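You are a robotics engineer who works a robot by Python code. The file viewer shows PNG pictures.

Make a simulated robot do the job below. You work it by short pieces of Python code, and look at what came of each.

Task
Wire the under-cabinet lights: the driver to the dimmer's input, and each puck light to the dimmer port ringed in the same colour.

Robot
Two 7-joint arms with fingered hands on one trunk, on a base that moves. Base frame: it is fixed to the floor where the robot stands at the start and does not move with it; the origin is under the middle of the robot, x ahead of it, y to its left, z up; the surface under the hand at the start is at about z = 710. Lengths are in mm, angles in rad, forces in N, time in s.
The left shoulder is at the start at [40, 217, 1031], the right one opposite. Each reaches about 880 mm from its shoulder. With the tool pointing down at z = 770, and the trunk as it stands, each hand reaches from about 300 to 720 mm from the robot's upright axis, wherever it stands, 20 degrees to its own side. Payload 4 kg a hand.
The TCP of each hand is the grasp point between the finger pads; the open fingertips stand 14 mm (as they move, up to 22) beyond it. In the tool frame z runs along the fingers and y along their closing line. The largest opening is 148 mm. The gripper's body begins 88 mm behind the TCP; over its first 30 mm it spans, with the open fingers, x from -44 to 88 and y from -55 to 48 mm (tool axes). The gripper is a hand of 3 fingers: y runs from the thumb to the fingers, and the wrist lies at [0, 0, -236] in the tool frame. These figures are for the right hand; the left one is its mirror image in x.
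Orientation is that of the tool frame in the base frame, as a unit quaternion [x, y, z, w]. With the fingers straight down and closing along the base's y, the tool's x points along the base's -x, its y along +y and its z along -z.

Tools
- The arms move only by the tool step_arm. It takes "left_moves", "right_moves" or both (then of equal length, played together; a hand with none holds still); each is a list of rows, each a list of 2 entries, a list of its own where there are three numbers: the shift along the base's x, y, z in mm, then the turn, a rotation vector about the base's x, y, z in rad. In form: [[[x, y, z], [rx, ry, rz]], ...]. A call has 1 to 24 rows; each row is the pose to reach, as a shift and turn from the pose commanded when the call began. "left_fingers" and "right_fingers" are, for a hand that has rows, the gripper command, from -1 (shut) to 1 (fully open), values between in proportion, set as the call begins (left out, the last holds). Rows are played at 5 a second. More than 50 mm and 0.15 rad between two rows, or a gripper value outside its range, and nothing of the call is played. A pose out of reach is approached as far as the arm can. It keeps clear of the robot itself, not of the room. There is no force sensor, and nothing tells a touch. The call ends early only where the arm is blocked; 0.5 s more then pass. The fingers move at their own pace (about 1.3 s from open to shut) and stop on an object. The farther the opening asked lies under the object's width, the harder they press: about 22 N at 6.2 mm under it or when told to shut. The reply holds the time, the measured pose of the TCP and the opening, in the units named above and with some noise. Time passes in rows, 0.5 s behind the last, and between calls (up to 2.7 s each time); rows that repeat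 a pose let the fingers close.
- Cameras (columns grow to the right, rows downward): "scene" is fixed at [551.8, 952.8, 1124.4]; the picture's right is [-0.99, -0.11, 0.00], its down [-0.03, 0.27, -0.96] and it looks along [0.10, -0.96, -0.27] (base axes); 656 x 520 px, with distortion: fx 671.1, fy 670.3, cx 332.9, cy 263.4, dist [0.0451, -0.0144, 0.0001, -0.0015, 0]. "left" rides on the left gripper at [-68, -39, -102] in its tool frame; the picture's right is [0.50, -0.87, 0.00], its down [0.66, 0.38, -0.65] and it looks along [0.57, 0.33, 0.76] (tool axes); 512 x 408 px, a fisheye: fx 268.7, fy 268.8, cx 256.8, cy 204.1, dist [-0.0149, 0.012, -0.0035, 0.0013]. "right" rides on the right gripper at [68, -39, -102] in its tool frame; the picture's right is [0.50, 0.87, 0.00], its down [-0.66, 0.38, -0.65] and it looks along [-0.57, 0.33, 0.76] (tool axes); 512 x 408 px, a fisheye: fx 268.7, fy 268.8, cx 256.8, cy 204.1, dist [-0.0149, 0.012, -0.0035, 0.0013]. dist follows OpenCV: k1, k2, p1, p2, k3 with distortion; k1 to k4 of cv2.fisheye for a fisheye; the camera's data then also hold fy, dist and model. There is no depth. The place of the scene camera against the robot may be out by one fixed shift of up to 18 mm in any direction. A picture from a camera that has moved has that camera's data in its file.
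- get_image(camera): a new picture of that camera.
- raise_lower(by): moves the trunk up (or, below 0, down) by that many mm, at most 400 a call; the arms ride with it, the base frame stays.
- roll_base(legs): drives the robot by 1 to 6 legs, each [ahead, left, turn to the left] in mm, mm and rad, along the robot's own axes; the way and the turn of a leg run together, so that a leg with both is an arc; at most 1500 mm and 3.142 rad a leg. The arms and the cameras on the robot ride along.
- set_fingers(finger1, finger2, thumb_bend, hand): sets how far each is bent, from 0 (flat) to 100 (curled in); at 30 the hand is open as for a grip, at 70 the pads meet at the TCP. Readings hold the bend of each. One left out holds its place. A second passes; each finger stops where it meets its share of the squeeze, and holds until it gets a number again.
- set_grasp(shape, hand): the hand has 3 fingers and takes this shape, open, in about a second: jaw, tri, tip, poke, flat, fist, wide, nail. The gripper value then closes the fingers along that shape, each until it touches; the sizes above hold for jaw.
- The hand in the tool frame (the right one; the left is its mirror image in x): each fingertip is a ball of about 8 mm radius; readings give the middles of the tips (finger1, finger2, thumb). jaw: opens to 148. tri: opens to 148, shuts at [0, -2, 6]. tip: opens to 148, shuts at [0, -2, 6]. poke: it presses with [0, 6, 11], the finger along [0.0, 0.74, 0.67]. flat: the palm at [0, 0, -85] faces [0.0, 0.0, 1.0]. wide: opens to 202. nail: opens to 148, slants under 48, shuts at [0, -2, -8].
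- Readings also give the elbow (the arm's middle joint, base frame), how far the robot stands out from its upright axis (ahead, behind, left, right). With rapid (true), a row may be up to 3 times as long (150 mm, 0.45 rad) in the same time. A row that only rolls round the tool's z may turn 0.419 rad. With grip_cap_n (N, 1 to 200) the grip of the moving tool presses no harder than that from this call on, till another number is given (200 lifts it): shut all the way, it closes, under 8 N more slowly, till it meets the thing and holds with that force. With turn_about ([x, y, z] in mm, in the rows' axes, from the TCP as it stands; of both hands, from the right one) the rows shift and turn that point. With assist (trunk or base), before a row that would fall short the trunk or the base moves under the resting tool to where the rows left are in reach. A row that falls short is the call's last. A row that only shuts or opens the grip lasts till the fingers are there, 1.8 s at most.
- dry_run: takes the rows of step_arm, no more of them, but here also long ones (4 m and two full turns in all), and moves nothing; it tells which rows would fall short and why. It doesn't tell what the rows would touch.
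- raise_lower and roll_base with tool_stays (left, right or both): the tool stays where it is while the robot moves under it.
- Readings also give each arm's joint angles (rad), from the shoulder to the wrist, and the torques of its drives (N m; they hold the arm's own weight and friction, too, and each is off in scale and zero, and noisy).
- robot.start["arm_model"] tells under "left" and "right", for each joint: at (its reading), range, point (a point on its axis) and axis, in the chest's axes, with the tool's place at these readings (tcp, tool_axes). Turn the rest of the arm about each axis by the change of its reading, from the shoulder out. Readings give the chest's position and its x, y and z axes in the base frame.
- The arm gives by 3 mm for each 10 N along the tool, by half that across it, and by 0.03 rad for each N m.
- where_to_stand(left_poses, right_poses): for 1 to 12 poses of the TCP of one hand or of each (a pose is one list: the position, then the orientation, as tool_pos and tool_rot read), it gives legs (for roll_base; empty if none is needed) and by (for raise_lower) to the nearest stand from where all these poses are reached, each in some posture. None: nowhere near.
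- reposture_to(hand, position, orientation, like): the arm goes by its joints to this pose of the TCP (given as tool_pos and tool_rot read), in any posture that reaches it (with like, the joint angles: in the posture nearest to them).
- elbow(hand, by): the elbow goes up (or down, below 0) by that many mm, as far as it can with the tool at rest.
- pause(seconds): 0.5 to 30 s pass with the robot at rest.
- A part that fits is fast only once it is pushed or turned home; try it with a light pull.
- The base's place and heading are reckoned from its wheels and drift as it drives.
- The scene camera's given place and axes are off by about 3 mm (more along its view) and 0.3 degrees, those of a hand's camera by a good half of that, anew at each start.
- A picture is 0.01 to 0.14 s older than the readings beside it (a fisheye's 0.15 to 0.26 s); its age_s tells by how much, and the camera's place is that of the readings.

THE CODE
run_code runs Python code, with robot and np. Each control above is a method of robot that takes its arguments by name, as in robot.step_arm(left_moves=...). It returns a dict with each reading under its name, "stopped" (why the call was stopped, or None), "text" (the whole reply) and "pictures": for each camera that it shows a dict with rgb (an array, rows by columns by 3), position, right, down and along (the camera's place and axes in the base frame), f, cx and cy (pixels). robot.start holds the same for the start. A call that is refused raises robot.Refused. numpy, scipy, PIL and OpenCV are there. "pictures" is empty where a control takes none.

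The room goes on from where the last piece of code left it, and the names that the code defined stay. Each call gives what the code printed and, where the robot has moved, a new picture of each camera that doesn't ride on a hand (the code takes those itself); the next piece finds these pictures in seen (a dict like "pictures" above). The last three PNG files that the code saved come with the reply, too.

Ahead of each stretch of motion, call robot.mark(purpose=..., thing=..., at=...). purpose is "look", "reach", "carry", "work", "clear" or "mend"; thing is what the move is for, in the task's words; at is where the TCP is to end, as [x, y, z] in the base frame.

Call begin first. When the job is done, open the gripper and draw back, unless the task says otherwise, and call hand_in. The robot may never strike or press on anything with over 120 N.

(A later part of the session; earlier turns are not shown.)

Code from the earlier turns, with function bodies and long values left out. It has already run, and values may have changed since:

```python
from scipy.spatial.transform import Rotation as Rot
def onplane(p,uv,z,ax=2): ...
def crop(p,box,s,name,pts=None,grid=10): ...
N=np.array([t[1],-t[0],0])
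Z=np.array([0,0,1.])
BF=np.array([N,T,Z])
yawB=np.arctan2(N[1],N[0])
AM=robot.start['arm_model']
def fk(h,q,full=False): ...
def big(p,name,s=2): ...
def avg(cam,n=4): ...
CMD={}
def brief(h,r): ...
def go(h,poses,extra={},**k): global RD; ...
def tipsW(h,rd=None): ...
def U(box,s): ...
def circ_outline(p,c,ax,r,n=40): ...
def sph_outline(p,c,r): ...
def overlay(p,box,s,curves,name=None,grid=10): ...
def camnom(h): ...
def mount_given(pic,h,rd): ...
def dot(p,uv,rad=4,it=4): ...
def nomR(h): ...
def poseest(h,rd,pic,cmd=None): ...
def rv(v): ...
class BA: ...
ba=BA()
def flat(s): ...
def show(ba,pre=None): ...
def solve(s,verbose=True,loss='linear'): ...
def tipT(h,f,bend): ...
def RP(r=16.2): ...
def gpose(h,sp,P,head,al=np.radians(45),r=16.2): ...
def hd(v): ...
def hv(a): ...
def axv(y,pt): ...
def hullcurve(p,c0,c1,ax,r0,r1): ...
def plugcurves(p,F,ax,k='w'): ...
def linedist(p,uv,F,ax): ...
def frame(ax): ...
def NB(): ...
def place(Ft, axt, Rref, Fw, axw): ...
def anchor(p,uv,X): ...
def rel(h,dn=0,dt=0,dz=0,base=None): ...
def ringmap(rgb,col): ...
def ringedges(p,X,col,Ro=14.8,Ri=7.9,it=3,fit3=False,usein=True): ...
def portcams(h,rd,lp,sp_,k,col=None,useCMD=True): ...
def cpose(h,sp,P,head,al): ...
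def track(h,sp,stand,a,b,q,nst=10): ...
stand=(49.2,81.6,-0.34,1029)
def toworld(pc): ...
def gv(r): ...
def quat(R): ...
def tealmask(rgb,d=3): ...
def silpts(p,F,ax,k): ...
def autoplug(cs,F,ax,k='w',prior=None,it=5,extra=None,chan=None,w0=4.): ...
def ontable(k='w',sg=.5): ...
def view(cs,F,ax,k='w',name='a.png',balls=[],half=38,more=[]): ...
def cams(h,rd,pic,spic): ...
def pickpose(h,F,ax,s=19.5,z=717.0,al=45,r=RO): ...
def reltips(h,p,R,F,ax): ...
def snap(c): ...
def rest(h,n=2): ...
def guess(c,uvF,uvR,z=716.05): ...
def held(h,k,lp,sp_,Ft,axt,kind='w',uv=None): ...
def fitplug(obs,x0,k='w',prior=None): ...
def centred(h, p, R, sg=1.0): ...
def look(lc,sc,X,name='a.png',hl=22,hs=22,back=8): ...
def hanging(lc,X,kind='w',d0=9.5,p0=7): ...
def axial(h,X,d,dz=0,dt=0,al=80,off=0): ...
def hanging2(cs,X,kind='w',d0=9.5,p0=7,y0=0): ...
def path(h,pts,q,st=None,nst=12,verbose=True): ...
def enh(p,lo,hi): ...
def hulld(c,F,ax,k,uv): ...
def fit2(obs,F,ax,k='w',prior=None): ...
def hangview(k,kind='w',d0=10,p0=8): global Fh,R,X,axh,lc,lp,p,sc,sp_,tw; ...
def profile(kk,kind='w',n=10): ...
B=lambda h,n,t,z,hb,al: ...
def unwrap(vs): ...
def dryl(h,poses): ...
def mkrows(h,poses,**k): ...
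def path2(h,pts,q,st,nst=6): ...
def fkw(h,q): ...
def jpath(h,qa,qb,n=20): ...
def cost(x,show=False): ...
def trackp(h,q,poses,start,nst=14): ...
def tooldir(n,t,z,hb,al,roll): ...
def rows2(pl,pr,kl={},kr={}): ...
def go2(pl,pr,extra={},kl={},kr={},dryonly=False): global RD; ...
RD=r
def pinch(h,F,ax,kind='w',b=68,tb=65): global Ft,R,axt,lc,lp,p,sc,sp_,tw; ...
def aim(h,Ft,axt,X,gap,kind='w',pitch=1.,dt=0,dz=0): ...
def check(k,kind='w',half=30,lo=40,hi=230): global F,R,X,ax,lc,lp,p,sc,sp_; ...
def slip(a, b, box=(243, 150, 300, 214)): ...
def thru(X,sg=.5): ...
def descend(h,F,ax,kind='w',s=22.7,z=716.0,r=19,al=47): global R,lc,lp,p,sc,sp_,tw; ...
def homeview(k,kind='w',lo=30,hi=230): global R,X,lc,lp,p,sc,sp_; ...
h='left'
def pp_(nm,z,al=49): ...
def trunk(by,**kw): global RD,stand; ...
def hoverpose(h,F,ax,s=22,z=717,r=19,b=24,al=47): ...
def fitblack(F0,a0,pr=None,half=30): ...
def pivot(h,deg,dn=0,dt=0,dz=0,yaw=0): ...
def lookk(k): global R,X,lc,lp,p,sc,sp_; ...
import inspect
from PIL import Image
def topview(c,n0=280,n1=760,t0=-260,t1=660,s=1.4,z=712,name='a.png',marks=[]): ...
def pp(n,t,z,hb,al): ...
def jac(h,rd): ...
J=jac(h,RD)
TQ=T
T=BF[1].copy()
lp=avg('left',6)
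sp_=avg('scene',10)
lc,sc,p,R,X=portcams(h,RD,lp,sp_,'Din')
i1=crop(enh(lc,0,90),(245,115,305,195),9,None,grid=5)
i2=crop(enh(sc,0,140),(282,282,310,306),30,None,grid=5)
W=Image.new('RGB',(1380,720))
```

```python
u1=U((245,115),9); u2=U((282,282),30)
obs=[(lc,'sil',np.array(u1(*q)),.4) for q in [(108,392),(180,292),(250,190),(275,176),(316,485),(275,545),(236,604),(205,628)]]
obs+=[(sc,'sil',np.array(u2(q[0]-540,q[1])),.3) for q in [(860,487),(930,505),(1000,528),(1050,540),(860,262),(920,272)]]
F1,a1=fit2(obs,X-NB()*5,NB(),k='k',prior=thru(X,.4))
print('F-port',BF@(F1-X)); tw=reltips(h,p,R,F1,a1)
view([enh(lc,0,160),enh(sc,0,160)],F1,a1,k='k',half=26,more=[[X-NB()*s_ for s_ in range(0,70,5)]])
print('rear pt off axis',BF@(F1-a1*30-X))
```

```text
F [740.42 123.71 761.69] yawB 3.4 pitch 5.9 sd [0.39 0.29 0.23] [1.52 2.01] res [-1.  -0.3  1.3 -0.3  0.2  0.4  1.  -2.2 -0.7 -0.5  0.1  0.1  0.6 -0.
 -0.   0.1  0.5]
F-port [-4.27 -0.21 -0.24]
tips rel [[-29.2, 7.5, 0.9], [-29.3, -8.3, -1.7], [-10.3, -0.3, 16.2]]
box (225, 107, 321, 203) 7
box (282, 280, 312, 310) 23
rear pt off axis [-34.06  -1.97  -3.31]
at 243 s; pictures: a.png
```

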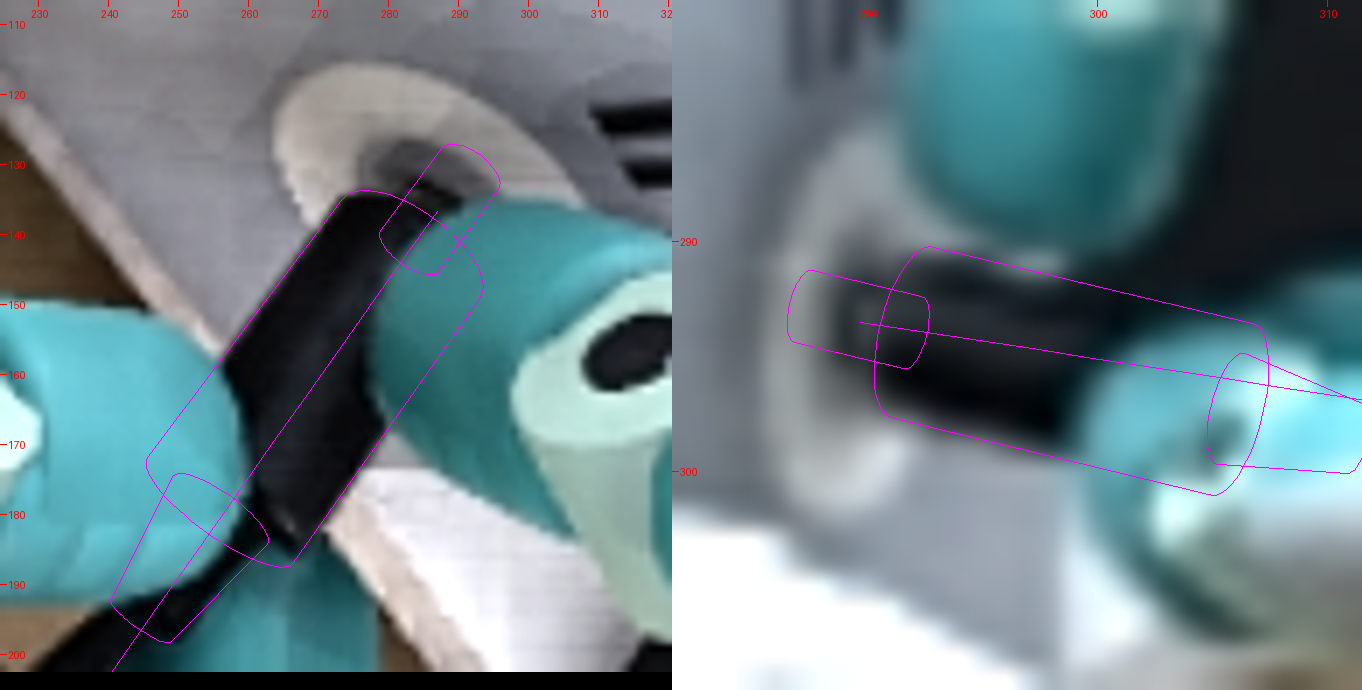

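```python
go(h,[rel(h,0.3,2.8,3.6)],vmax=2)
check('Din','k',lo=0,hi=160); print(RD[h+'_fingertips'],RD[h+'_joint torques']); print([(BF@(p+R@np.array(t_)-X)).round(1).tolist() for t_ in RD[h+'_fingertips']]); print(BF@(p-CMD[h][0]))
def force(ref):
    J_=jac(h,RD); return np.linalg.lstsq(J_[:3].T,np.array(RD[h+'_joint torques'])-np.array(ref),rcond=None)[0].round(1)
print(force(TQ['211']))
view([enh(lc,0,160),enh(sc,0,160)],X,NB(),k='k',half=26)
```

```text
left stopped None pos [ 713.8 -115.1  768.8] err(n,t,z) [-5.74 -0.96 -2.37] roterr [0.09 6.5  1.13] q [1.236, 0.19, -1.85, 1.25, 0.658, -1.127, -1.218] bend [71.0, 68.0, 63.0]
ring [281.42 142.74] [14.24  7.9 ] 21 0.09
cam shift [-1.36 -0.63 -0.67]
tip-port [16.16  3.61 -0.01]
box (224, 89, 328, 193) 7
box (273, 277, 307, 311) 21
b boxes [244 123] 12 [277 276] 20
[[-6.1, 3.3, 3.6], [11.3, 5.1, 5.6], [0.9, -20.9, 5.8]] [16.9, 1.28, 10.6, -2.2, -2.83, -0.94, 0.02]
[[-31.0, 9.5, 2.4], [-31.6, -7.8, -0.5], [-14.2, 1.3, 19.5]]
[-4.68 -1.27 -2.06]
[12.4 -0.9  0.1]
box (226, 109, 318, 201) 8
box (279, 279, 309, 309) 23
at 244 s; pictures: scene, b.png, a.png
```

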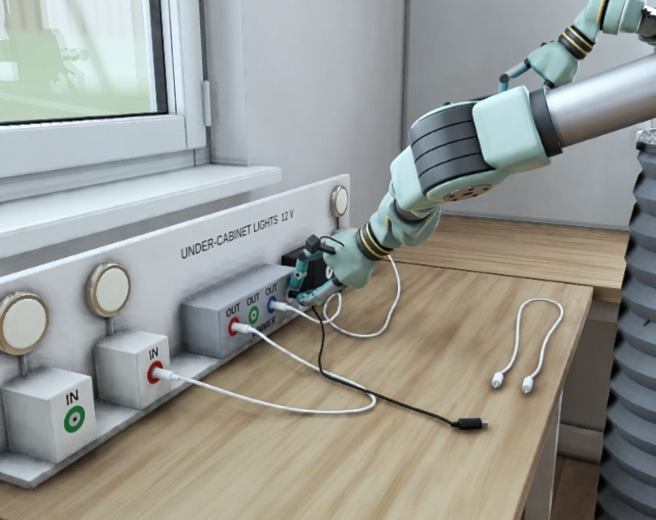

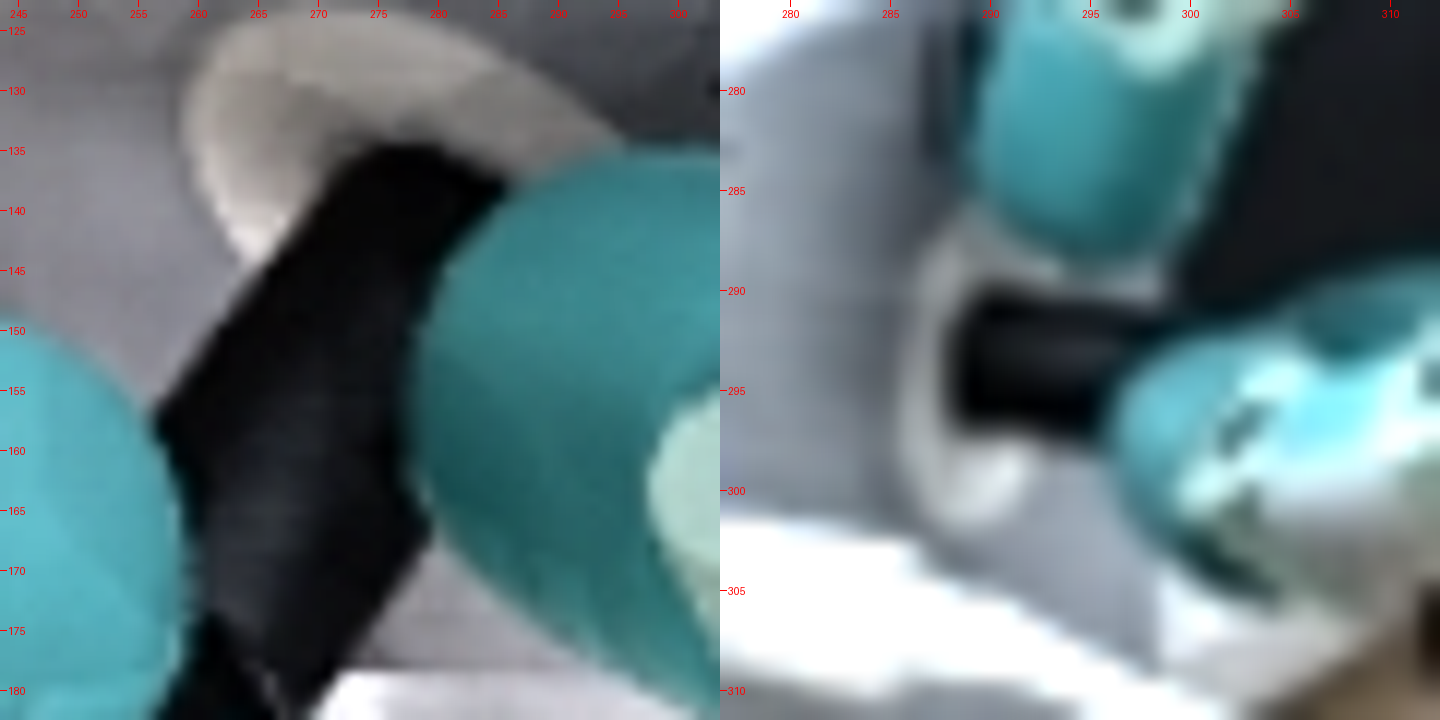

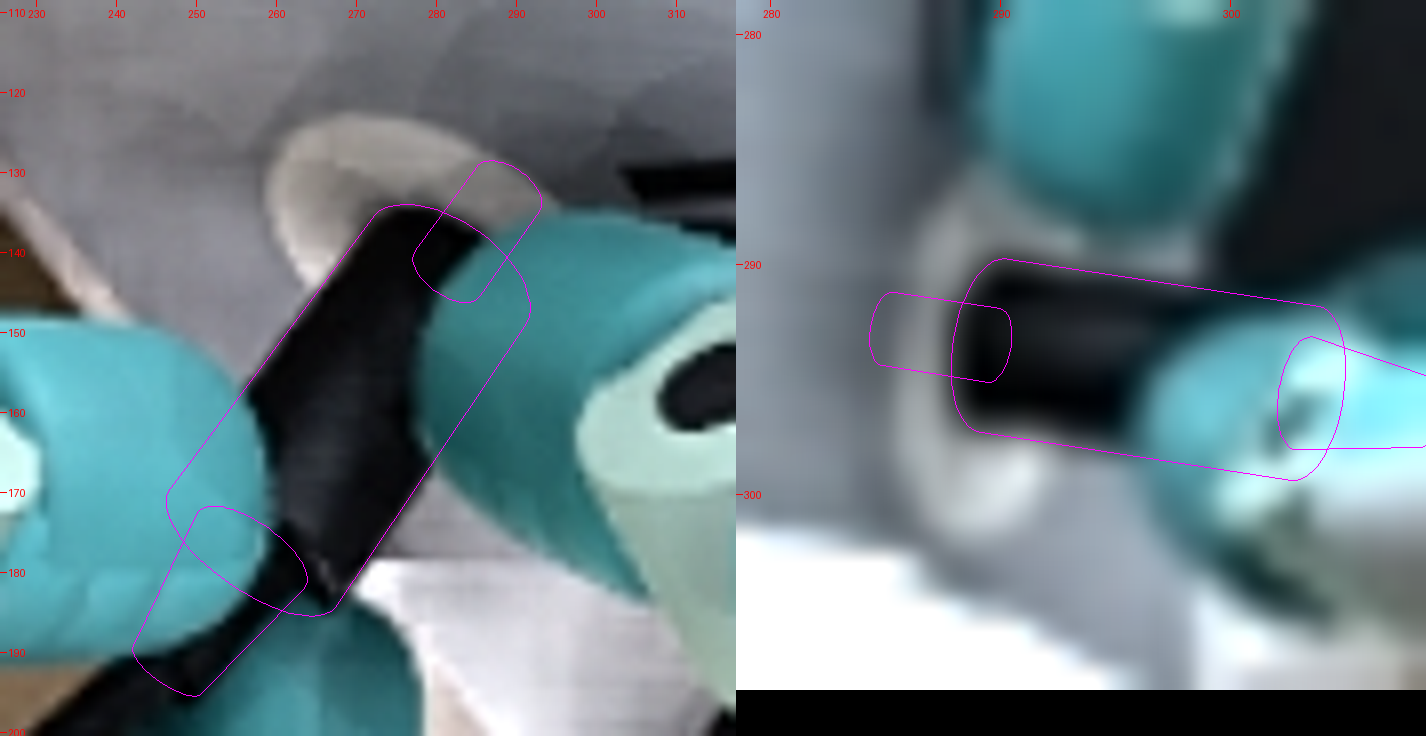

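```python
go(h,[rel(h,2.2,-.3,-.3)],vmax=3)
print(force(TQ['211']))
go(h,[rel(h,-12,-2,-2.2)],vmax=5)
print(force(TQ['211']))
check('Din','k',lo=0,hi=160); print(RD[h+'_fingertips'],RD[h+'_joint torques']); print([(BF@(p+R@np.array(t_)-X)).round(1).tolist() for t_ in RD[h+'_fingertips']]); print(BF@(p-CMD[h][0]))
view([enh(lc,0,160),enh(sc,0,160)],X,NB(),k='k',half=26)
```

```text
left stopped None pos [ 714.1 -115.3  768.6] err(n,t,z) [-7.59 -0.76 -2.27] roterr [-1.95  6.84 -1.05] q [1.236, 0.188, -1.85, 1.243, 0.66, -1.122, -1.223] bend [71.0, 68.0, 63.0]
[17.5 -2.3 -2.5]
left stopped None pos [ 709.9 -116.5  766.6] err(n,t,z) [ 0.83 -1.25 -2.07] roterr [0.29 0.74 2.56] q [1.227, 0.195, -1.845, 1.278, 0.644, -1.162, -1.192] bend [71.0, 70.0, 63.0]
[ 1.6 -0.6 -0. ]
ring [285.64 137.18] [14.84  7.9 ] 28 0.1
cam shift [0.99 0.83 0.28]
tip-port [12.44  2.86 -1.27]
box (224, 89, 328, 193) 7
box (275, 278, 309, 312) 21
b boxes [249 117] 12 [277 276] 20
[[-8.4, -0.1, 5.1], [9.9, 0.5, 5.2], [0.9, -20.9, 5.8]] [13.14, -0.72, 8.33, 0.46, -0.51, -0.34, 0.01]
[[-31.3, 10.8, 2.7], [-32.6, -7.5, 1.8], [-18.0, 0.5, 18.1]]
[ 1.36  0.21 -1.03]
box (230, 103, 322, 195) 8
box (279, 279, 309, 309) 23
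at 246 s; pictures: scene, b.png, a.png
```

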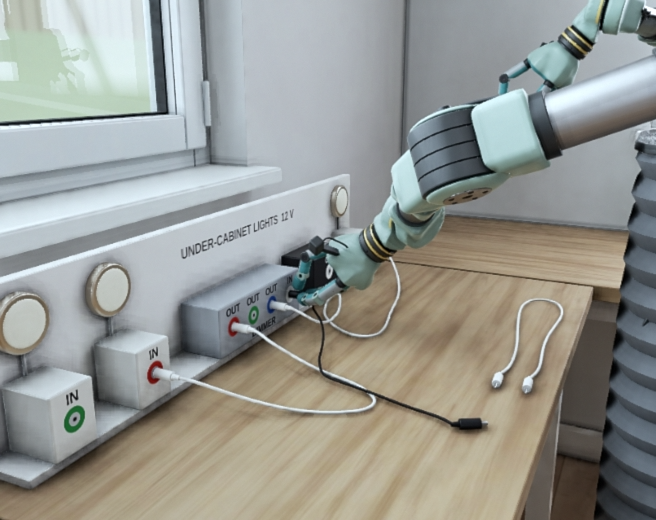

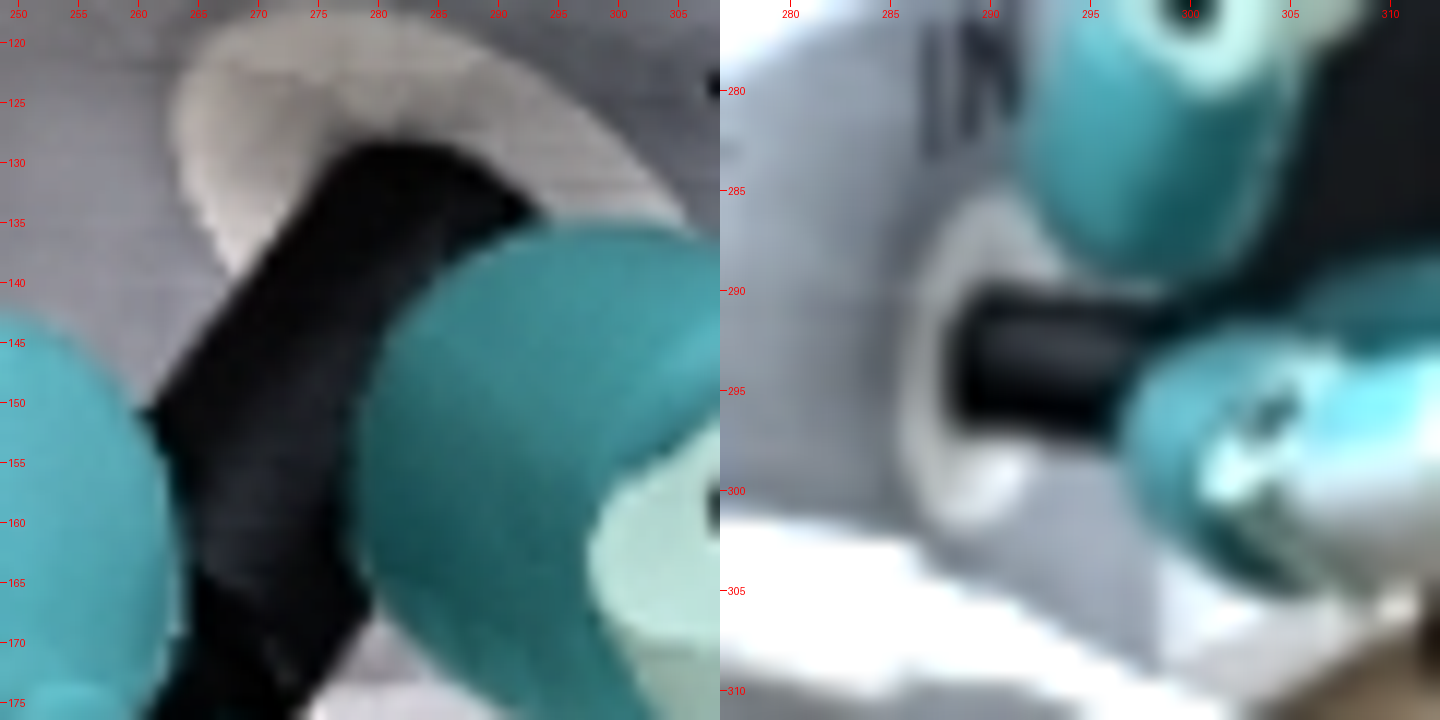

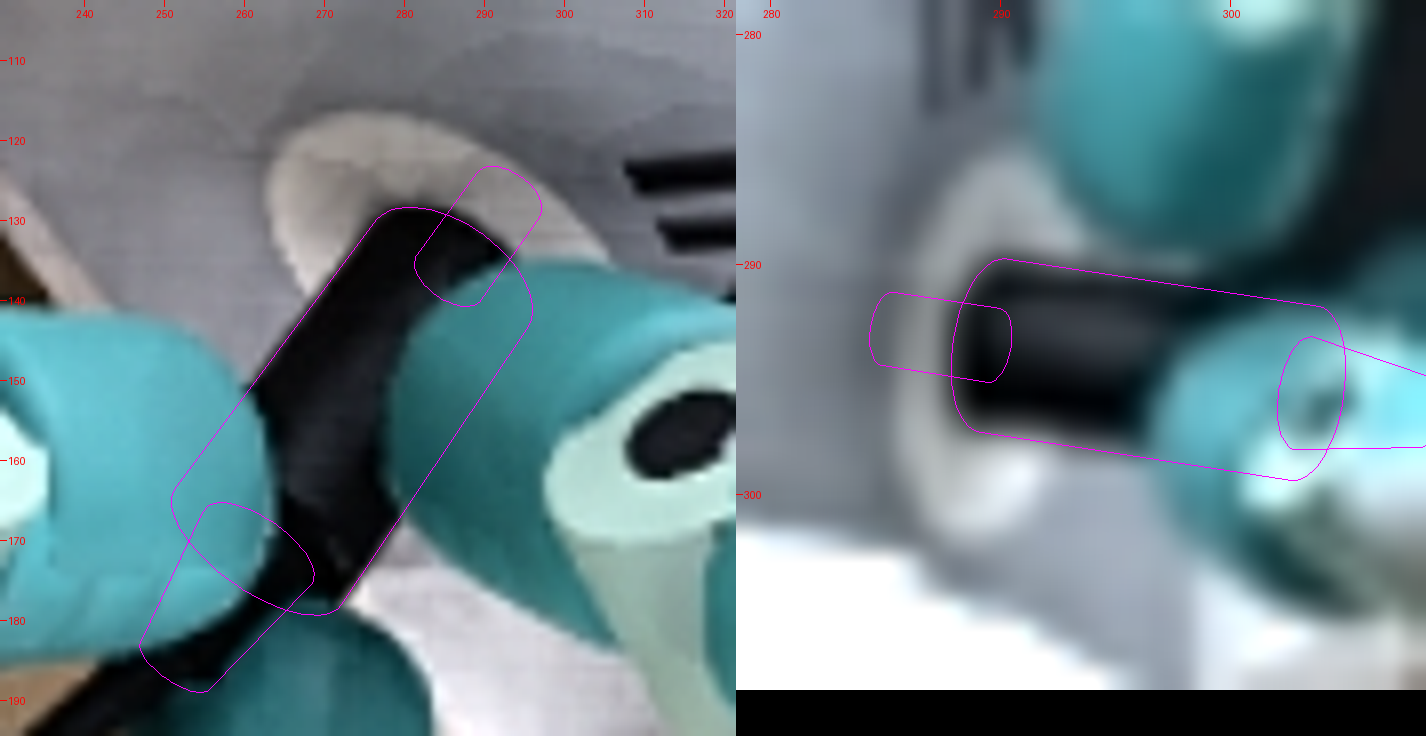

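```python
sp_=avg('scene',10); sc=ba.cam('scene',sp_)
F0,a0=guess(sc,(483.5,426.3),(460.5,426.5),z=716.8); print(BF@F0,np.degrees(hd(a0)-yawB))
FK,aK=autoplug([sc],F0,a0,k='k',prior=ontable('k',.3)); view([enh(sc,0,220)],FK,aK,k='k',half=50)
for uv in [(452,425.5),(448,422),(440,417.5),(430,413)]:
    P=onplane(sc,uv,712.5); print(uv,(frame(axv(hd(aK),0)).T@(P-FK)).round(1))
hK=np.degrees(hd(aK)-yawB)%360; print(hK)
hv_=hoverpose(h,FK,aK,s=35.5,z=718.5,r=18,b=24,al=36); print(BF@hv_[0])
poses=[rel(h,-6,0,3),rel(h,-30,0,32),B(h,600,190,850,30,38),B(h,510,300,840,100,32),B(h,440,360,800,170,33),hv_]
dryl(h,poses+[pickpose(h,FK,aK,s=35.5,z=718,r=18,al=36)])
print(len(mkrows(h,poses[1:],vmax=45,wmax=.14)))
```

```text
[357.28 345.55 716.8 ] -152.87511423001396
F [362.85 339.59 716.8 ] yawB -149.0 pitch 0.0 sd [0.27 0.83 0.3 ] [2.49 0.57] n [30] rms 0.32
box (432, 384, 510, 462) 9
(452, 425.5) [-33.    4.5  -4.3]
(448, 422) [-35.6  13.3  -4.3]
(440, 417.5) [-42.6  25.   -4.3]
(430, 413) [-52.3  37.3  -4.3]
210.95108158888405
[402.18 363.17 748.06]
every row is in reach
38
at 246 s; pictures: scene, a.png
```

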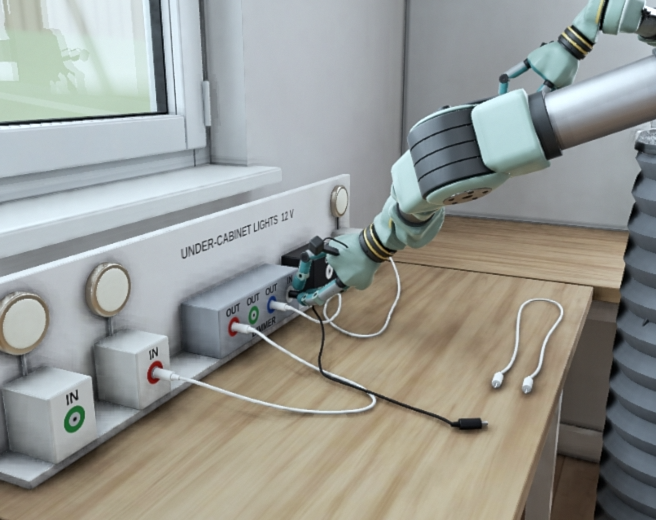

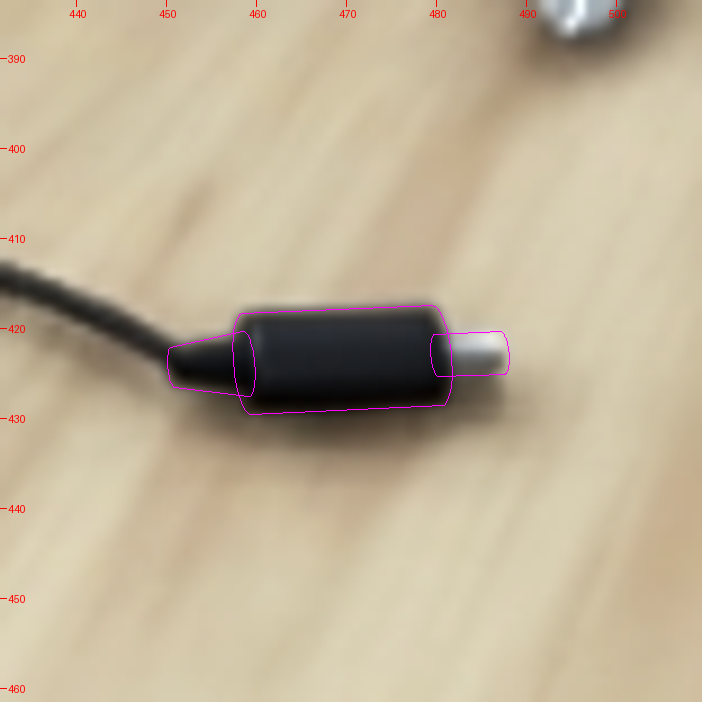

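```python
alt=[rel(h,-30,0,32),B(h,600,190,850,-30,36),B(h,510,280,840,-80,30),B(h,440,350,800,-125,30),hv_,pickpose(h,FK,aK,s=35.5,z=718,r=18,al=36)]
r_=dryl(h,alt); print(r_['text'][:900])
print(AM[h]['range'])
q=np.array(RD[h+'_joint angles'])
print(path2(h,[(690,125,800,0,45),(600,190,850,-30,36),(510,280,840,-80,30),(440,350,800,-125,30),(400,362,748,-149,36),(390,356,720,-149,36)],q,stand))
print(path2(h,[(690,125,800,0,45),(600,190,850,30,38),(510,300,840,100,32),(440,360,800,170,33),(400,362,748,211,36),(390,356,720,211,36)],q,stand))
```

```text
left hand would fall short: row 4, 5, 6 (row 4: joint 6, 7 at its end (1 is at the shoulder); short by 64.0 mm and 0.471 rad; another posture of the arm reaches the last pose; with assist the robot looks for a place from which the rows are in reach)
left hand would fall short: row 4, 5, 6 (row 4: joint 6, 7 at its end (1 is at the shoulder); short by 64.0 mm and 0.471 rad; another posture of the arm reaches the last pose; with assist the robot looks for a place from which the rows are in reach)
left fingertips at the last pose, as now bent (base frame): [[484.0, 198.0, 723.0], [482.0, 216.0, 722.0], [466.0, 202.0, 735.0]]
[[-1.15192, 2.96706], [-0.40143, 2.56563], [-2.56563, 2.56563], [0.03491, 2.51327], [-2.86234, 2.86234], [-2.86234, 2.86234], [-3.00197, 3.00197]]
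(array([ 0.6 ,  0.55, -0.57,  1.33,  2.83, -2.83, -2.97]), [np.float64(0.65), -1, -1, -1, -1])
(array([ 1.14,  0.84, -1.71,  1.45,  2.41, -1.63,  1.52]), [np.float64(0.64), np.float64(0.61), np.float64(0.34), np.float64(0.33), np.float64(0.41)])
at 246 s; pictures: scene
```

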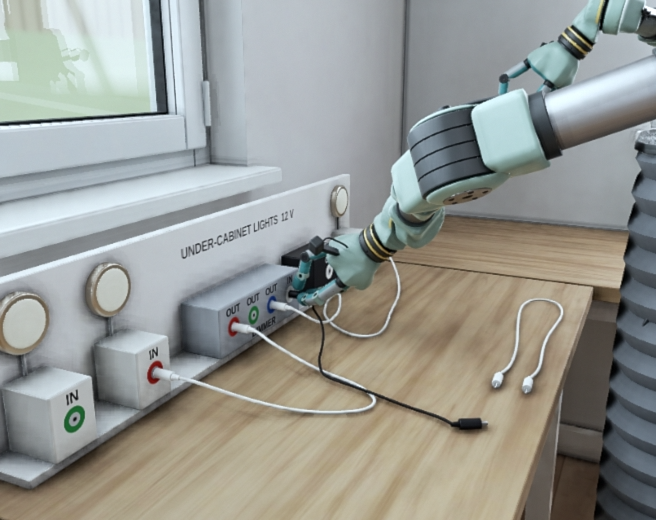

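```python
robot.mark(purpose='clear',thing='black lead plug in the dimmer input',at=[float(v) for v in rel(h,-30,0,32)[0]])
go(h,[rel(h,-1.5,0,.5),rel(h,-7,0,5),rel(h,-30,0,34),B(h,600,190,850,30,38),B(h,530,275,843,85,33)],extra={'left_fingers':gv(20)},vmax=[1.2,7,22,45,45],wmax=.14,ease=False)
robot.mark(purpose='reach',thing='black lead, second plug',at=[float(v) for v in hv_[0]])
go(h,[B(h,445,355,805,165,33),hv_],extra={'left_fingers':gv(18)},vmax=[45,25],wmax=.135)
lp,sp_=rest(h); lp=avg('left',4); sp_=avg('scene',8); lc,sc,p,R=cams(h,RD,lp,sp_); print(RD[h+'_fingertips'],RD[h+'_elbow'])
big(lp,'b.png')
try: F,ax=autoplug([lc],FK,aK,k='k',prior=ontable('k',.3))
except Exception as e: print(e); F,ax=FK,aK
tw=reltips(h,p,R,F,ax); view([enh(lc,0,200),enh(sc,0,200)],F,ax,k='k',half=45,balls=tw)
```

```text
left stopped None pos [592.7  88.3 850.9] err(n,t,z) [-0.26  0.72 -1.71] roterr [-0.77 -2.35 -0.79] q [1.557, 0.297, -1.939, 1.597, 2.107, -2.166, 0.428] bend [63.0, 63.0, 64.0]
left stopped None pos [499.3 209.7 747.9] err(n,t,z) [-0.42 -0.04 -0.16] roterr [ 3.52  1.55 -3.15] q [1.374, 0.796, -2.044, 1.442, 2.546, -1.478, 1.375] bend [65.0, 65.0, 65.0]
[[-15.5, 9.6, 5.9], [14.8, 7.9, 6.5], [-0.2, -18.1, 5.3]] [494.8, 417.9, 1106.5]
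F [363.35 338.9  716.65] yawB -149.6 pitch 0.0 sd [0.24 0.22 0.34] [0.74 0.57] n [30] rms 0.37
tips rel [[-50.3, 13.7, 20.8], [-48.3, -16.5, 21.4], [-28.1, -1.3, 37.7]]
box (199, 57, 341, 199) 5
box (436, 388, 506, 458) 10
at 255 s; pictures: scene, b.png, a.png
```

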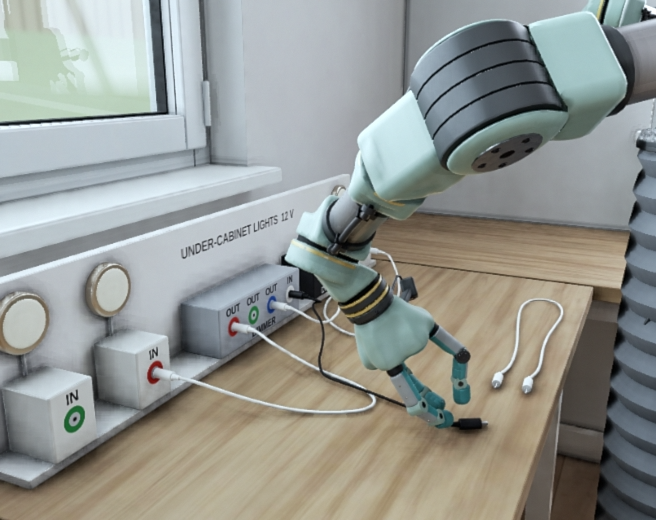

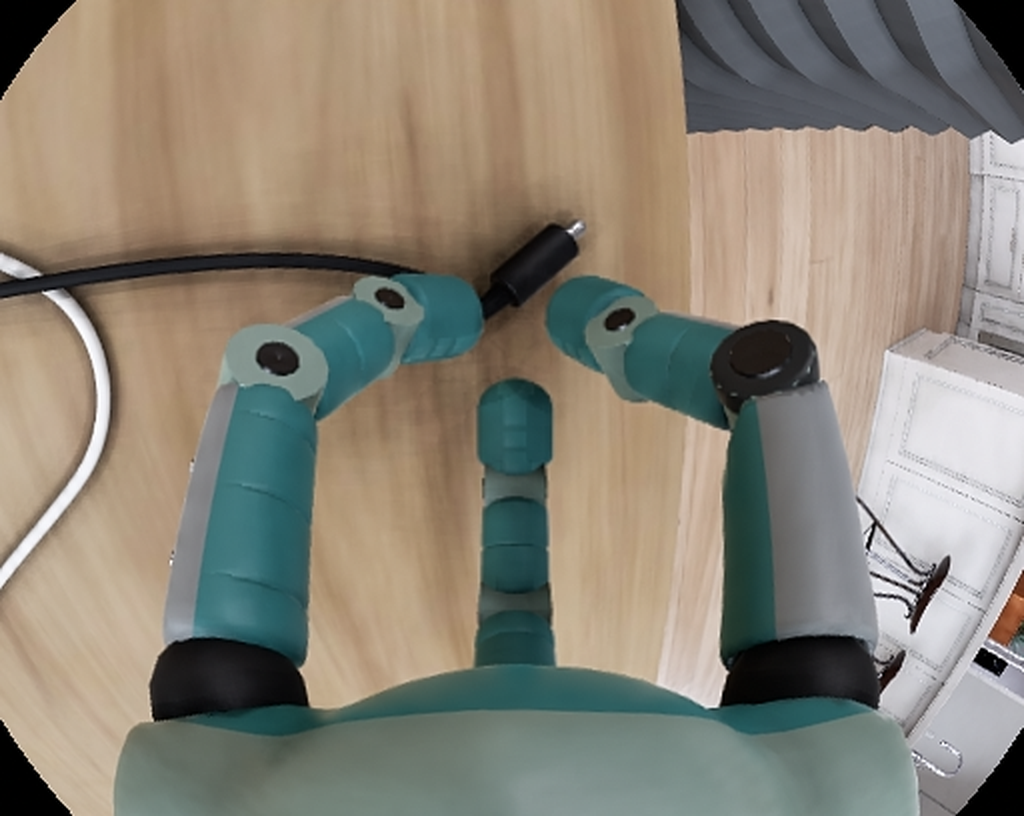

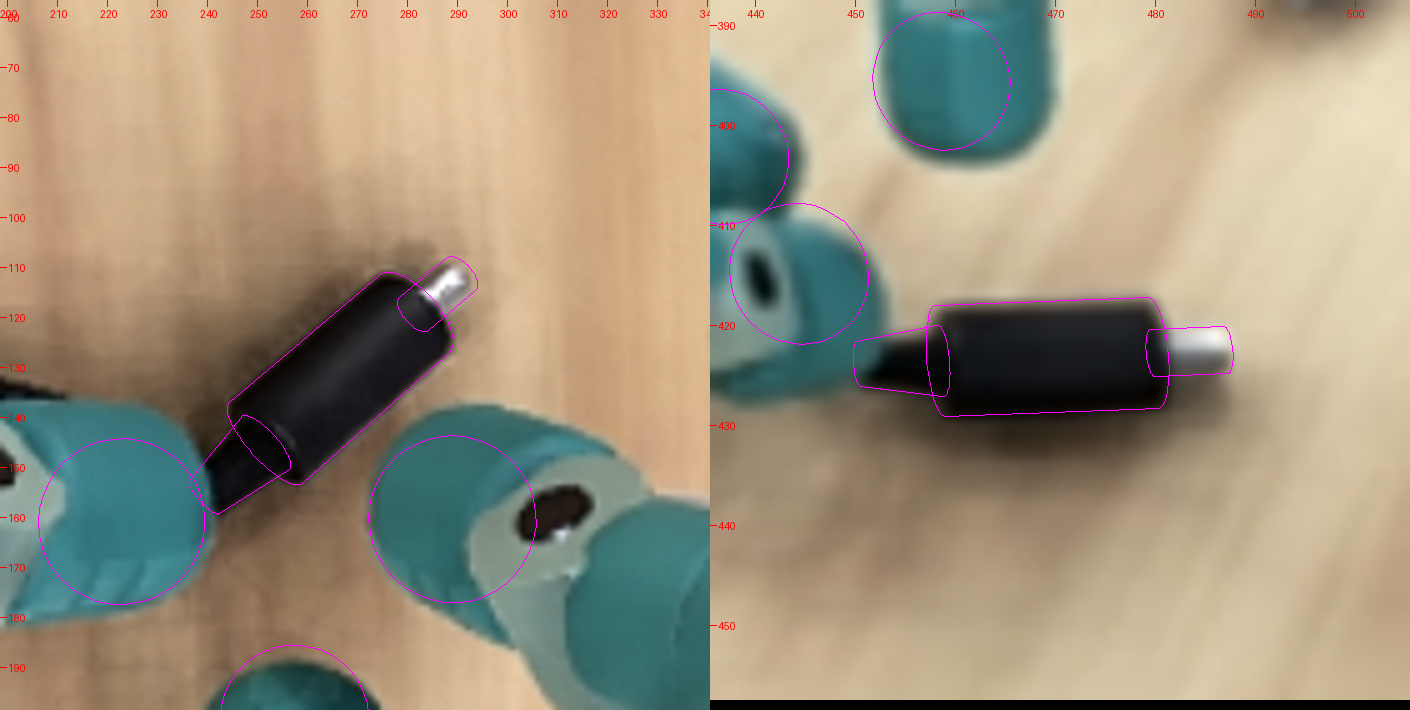

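```python
Fr=frame(axv(hd(ax),0)).T
for z_ in (712.2,714.5,716.8):
    print('z',z_)
    print('  hand ',[(Fr@(onplane(lc,uv,z_)-F))[:2].round(1).tolist() for uv in [(214,137.5),(200,134.5),(180,131.5),(150,130)]])
    print('  scene',[(Fr@(onplane(sc,uv,z_)-F))[:2].round(1).tolist() for uv in [(450,423.5),(446,420.8),(441,418),(436,415.8),(432,414)]])
crop(enh(lc,0,200),(130,100,300,200),8,'b.png')
```

```text
z 712.2
  hand  [[-40.6, 17.3], [-46.0, 24.0], [-53.7, 32.8], [-65.6, 44.3]]
  scene [[-34.0, 8.8], [-37.2, 15.7], [-41.7, 23.0], [-46.6, 28.9], [-50.5, 33.8]]
z 714.5
  hand  [[-41.2, 18.0], [-46.5, 24.7], [-54.1, 33.3], [-65.8, 44.6]]
  scene [[-35.1, 4.8], [-38.4, 11.6], [-42.8, 18.8], [-47.6, 24.7], [-51.5, 29.6]]
z 716.8
  hand  [[-41.8, 18.8], [-47.0, 25.3], [-54.5, 33.8], [-66.0, 44.9]]
  scene [[-36.3, 0.7], [-39.5, 7.5], [-43.9, 14.7], [-48.7, 20.6], [-52.6, 25.4]]
at 255 s; pictures: b.png
```

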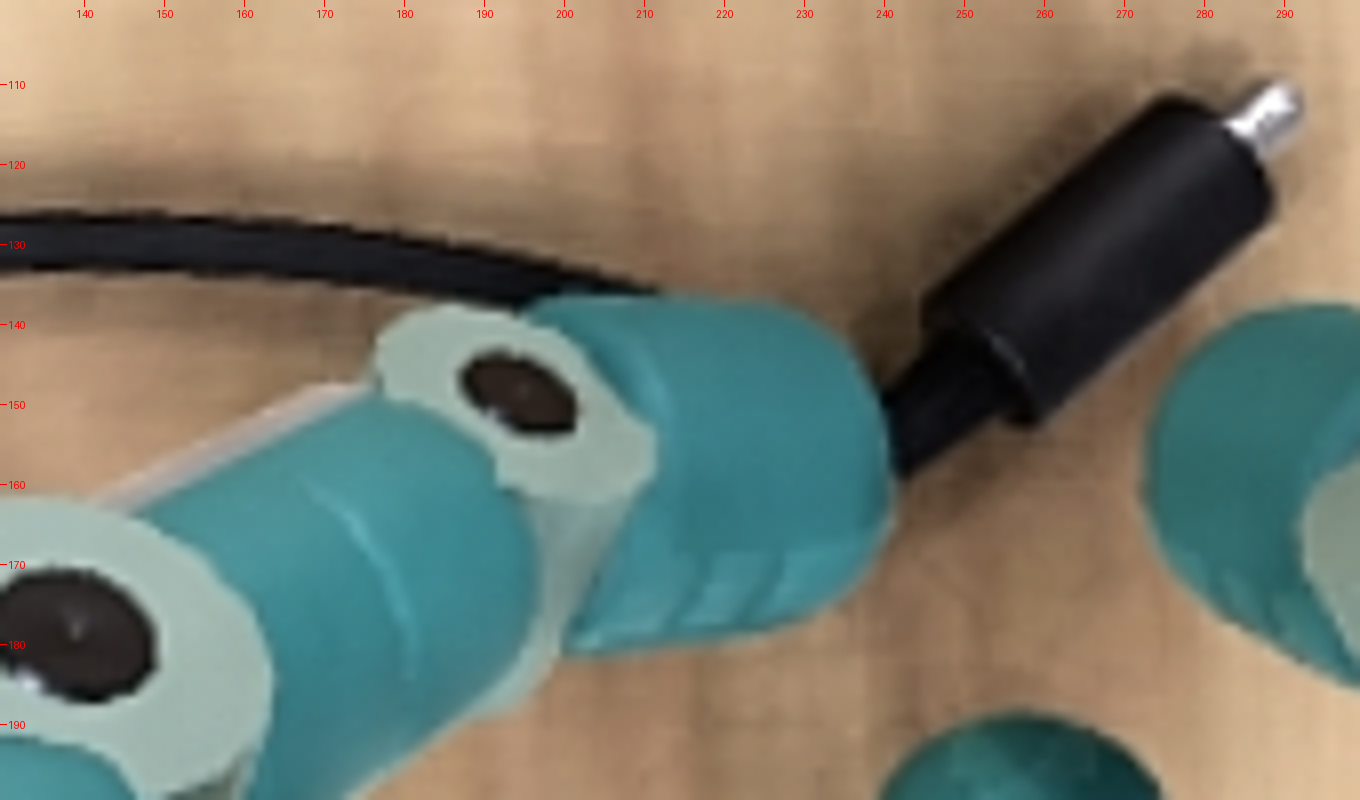

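```python
pk=pickpose(h,F,ax,s=35.0,z=718.0,r=18,al=35)
robot.mark(purpose='reach',thing='black lead, second plug, by its neck',at=[float(v) for v in pk[0]])
go(h,[(pk[0]+Z*9+hv(hd(ax))*1.0,pk[1]),pk],vmax=[12,6])
lp,sp_=rest(h); lp=avg('left',4); sp_=avg('scene',6); lc,sc,p,R=cams(h,RD,lp,sp_); print(RD[h+'_fingertips'])
try: F,ax=autoplug([lc],F,ax,k='k',prior=lambda x:np.r_[(x[2]-716.7)/.3,(x[4])/.02])
except Exception as e: print(e)
tw=reltips(h,p,R,F,ax); view([enh(lc,0,200),enh(sc,0,200)],F,ax,k='k',half=40,balls=tw)
```

```text
left stopped None pos [484.7 204.5 728.2] err(n,t,z) [-0.45 -1.22  0.12] roterr [4.86 0.1  0.33] q [1.337, 0.794, -2.044, 1.482, 2.47, -1.401, 1.382] bend [65.0, 65.0, 65.0]
[[-15.0, 7.3, 5.3], [16.4, 7.7, 6.2], [-0.2, -18.1, 5.3]]
F [362.92 340.99 716.7 ] yawB -153.8 pitch 0.1 sd [0.32 0.29 0.3 ] [1.12 1.15] n [12] rms 0.32
tips rel [[-34.3, 14.4, 2.8], [-31.8, -16.9, 1.9], [-12.4, 1.2, 17.3]]
box (201, 81, 345, 225) 5
box (440, 392, 502, 454) 11
at 257 s; pictures: scene, a.png
```

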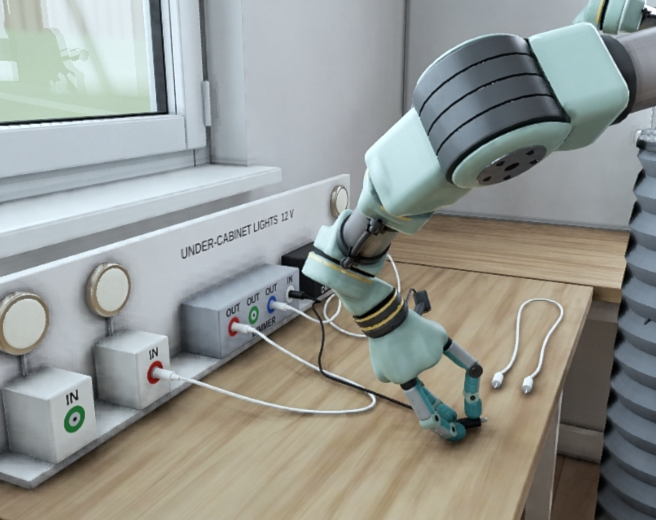

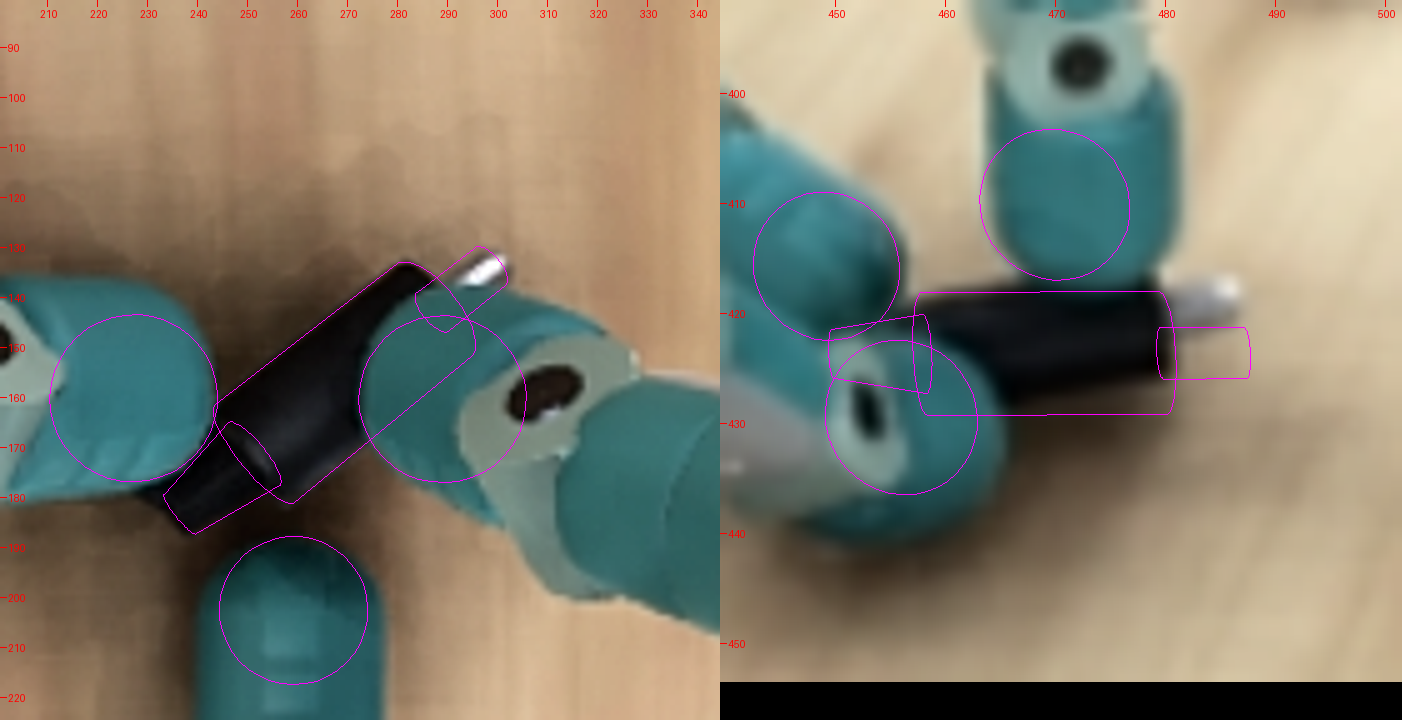

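```python
u1=U((201,81),5); u2=U((440,392),11)
obs=[(lc,'sil',np.array(u1(*q)),.5) for q in [(220,405),(310,335),(398,264),(432,278),(360,447),(298,502)]]+[(lc,'tip',np.array(u1(497,264)),1.5)]
obs+=[(sc,'sil',np.array(u2(q[0]-720,q[1])),.5) for q in [(930,296),(1000,284),(1150,270),(1020,400),(1150,378)]]+[(sc,'tip',np.array(u2(1240-720,296)),.7)]
F,ax=fit2(obs,F+Z*2,axv(hd(ax),.12),k='k')
tw=reltips(h,p,R,F,ax); print([(BF@t_).round(1).tolist() for t_ in tw]); view([enh(lc,0,160),enh(sc,0,160)],F,ax,k='k',half=36,balls=tw)
```

```text
F [364.69 339.93 720.33] yawB -148.8 pitch 9.4 sd [0.26 0.25 0.37] [0.91 1.33] res [ 0.7 -0.6 -1.2  0.5 -0.4 -0.6 -0.1 -0.3 -1.4  0.2 -0.1 -0.4  0.3 -0.7
 -0.1]
tips rel [[-31.6, 15.6, 4.3], [-32.1, -15.8, 3.4], [-8.9, 0.5, 15.3]]
[[400.1, 343.2, 719.4], [384.0, 370.2, 718.5], [374.6, 345.4, 734.0]]
box (206, 86, 340, 220) 5
box (442, 393, 498, 449) 12
at 257 s; pictures: a.png
```

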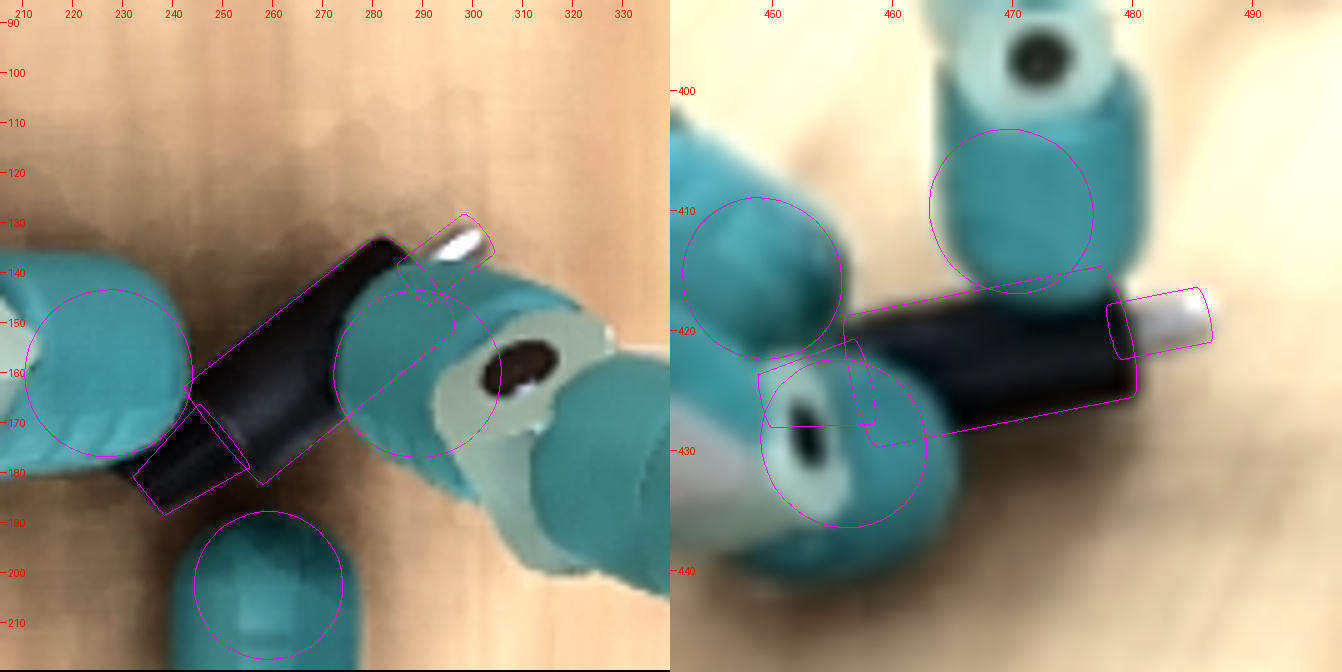

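```python
Fg=BF.T@np.array([364.2,339.5,716.8]); ag=axv(yawB+np.radians(-149.2),0)
pk=pickpose(h,Fg,ag,s=20,z=718.0,r=20,al=36); p0,R0=CMD[h]
robot.mark(purpose='reach',thing='black lead, second plug, by its body',at=[float(v) for v in pk[0]])
go(h,[(p0+Z*7+ag*2,R0),(pk[0]+Z*7-ag*2,pk[1]),pk],extra={'left_fingers':gv(20)},vmax=[6,9,6])
lp,sp_=rest(h); lp=avg('left',4); sp_=avg('scene',6); lc,sc,p,R=cams(h,RD,lp,sp_); print(RD[h+'_fingertips'])
try: F,ax=autoplug([lc],Fg,ag,k='k',prior=ontable('k',.3))
except Exception as e: print(e); F,ax=Fg,ag
tw=reltips(h,p,R,F,ax); view([enh(lc,0,200),enh(sc,0,200)],F,ax,k='k',half=40,balls=tw)
```

```text
left stopped None pos [472.3 203.  730.2] err(n,t,z) [1.04 0.47 1.47] roterr [ 0.51  0.62 -0.85] q [1.33, 0.805, -2.044, 1.524, 2.461, -1.382, 1.401] bend [64.0, 64.0, 64.0]
[[-17.4, 9.1, 5.7], [17.4, 8.8, 5.9], [-0.4, -19.9, 5.6]]
F [365.93 339.24 716.72] yawB -153.3 pitch 0.1 sd [0.23 0.28 0.32] [1.53 0.58] n [12] rms 0.6
tips rel [[-20.1, 15.1, 2.8], [-17.2, -19.6, 2.8], [4.5, -0.2, 19.9]]
box (173, 92, 323, 242) 5
box (438, 391, 500, 453) 11
at 259 s; pictures: scene, a.png
```

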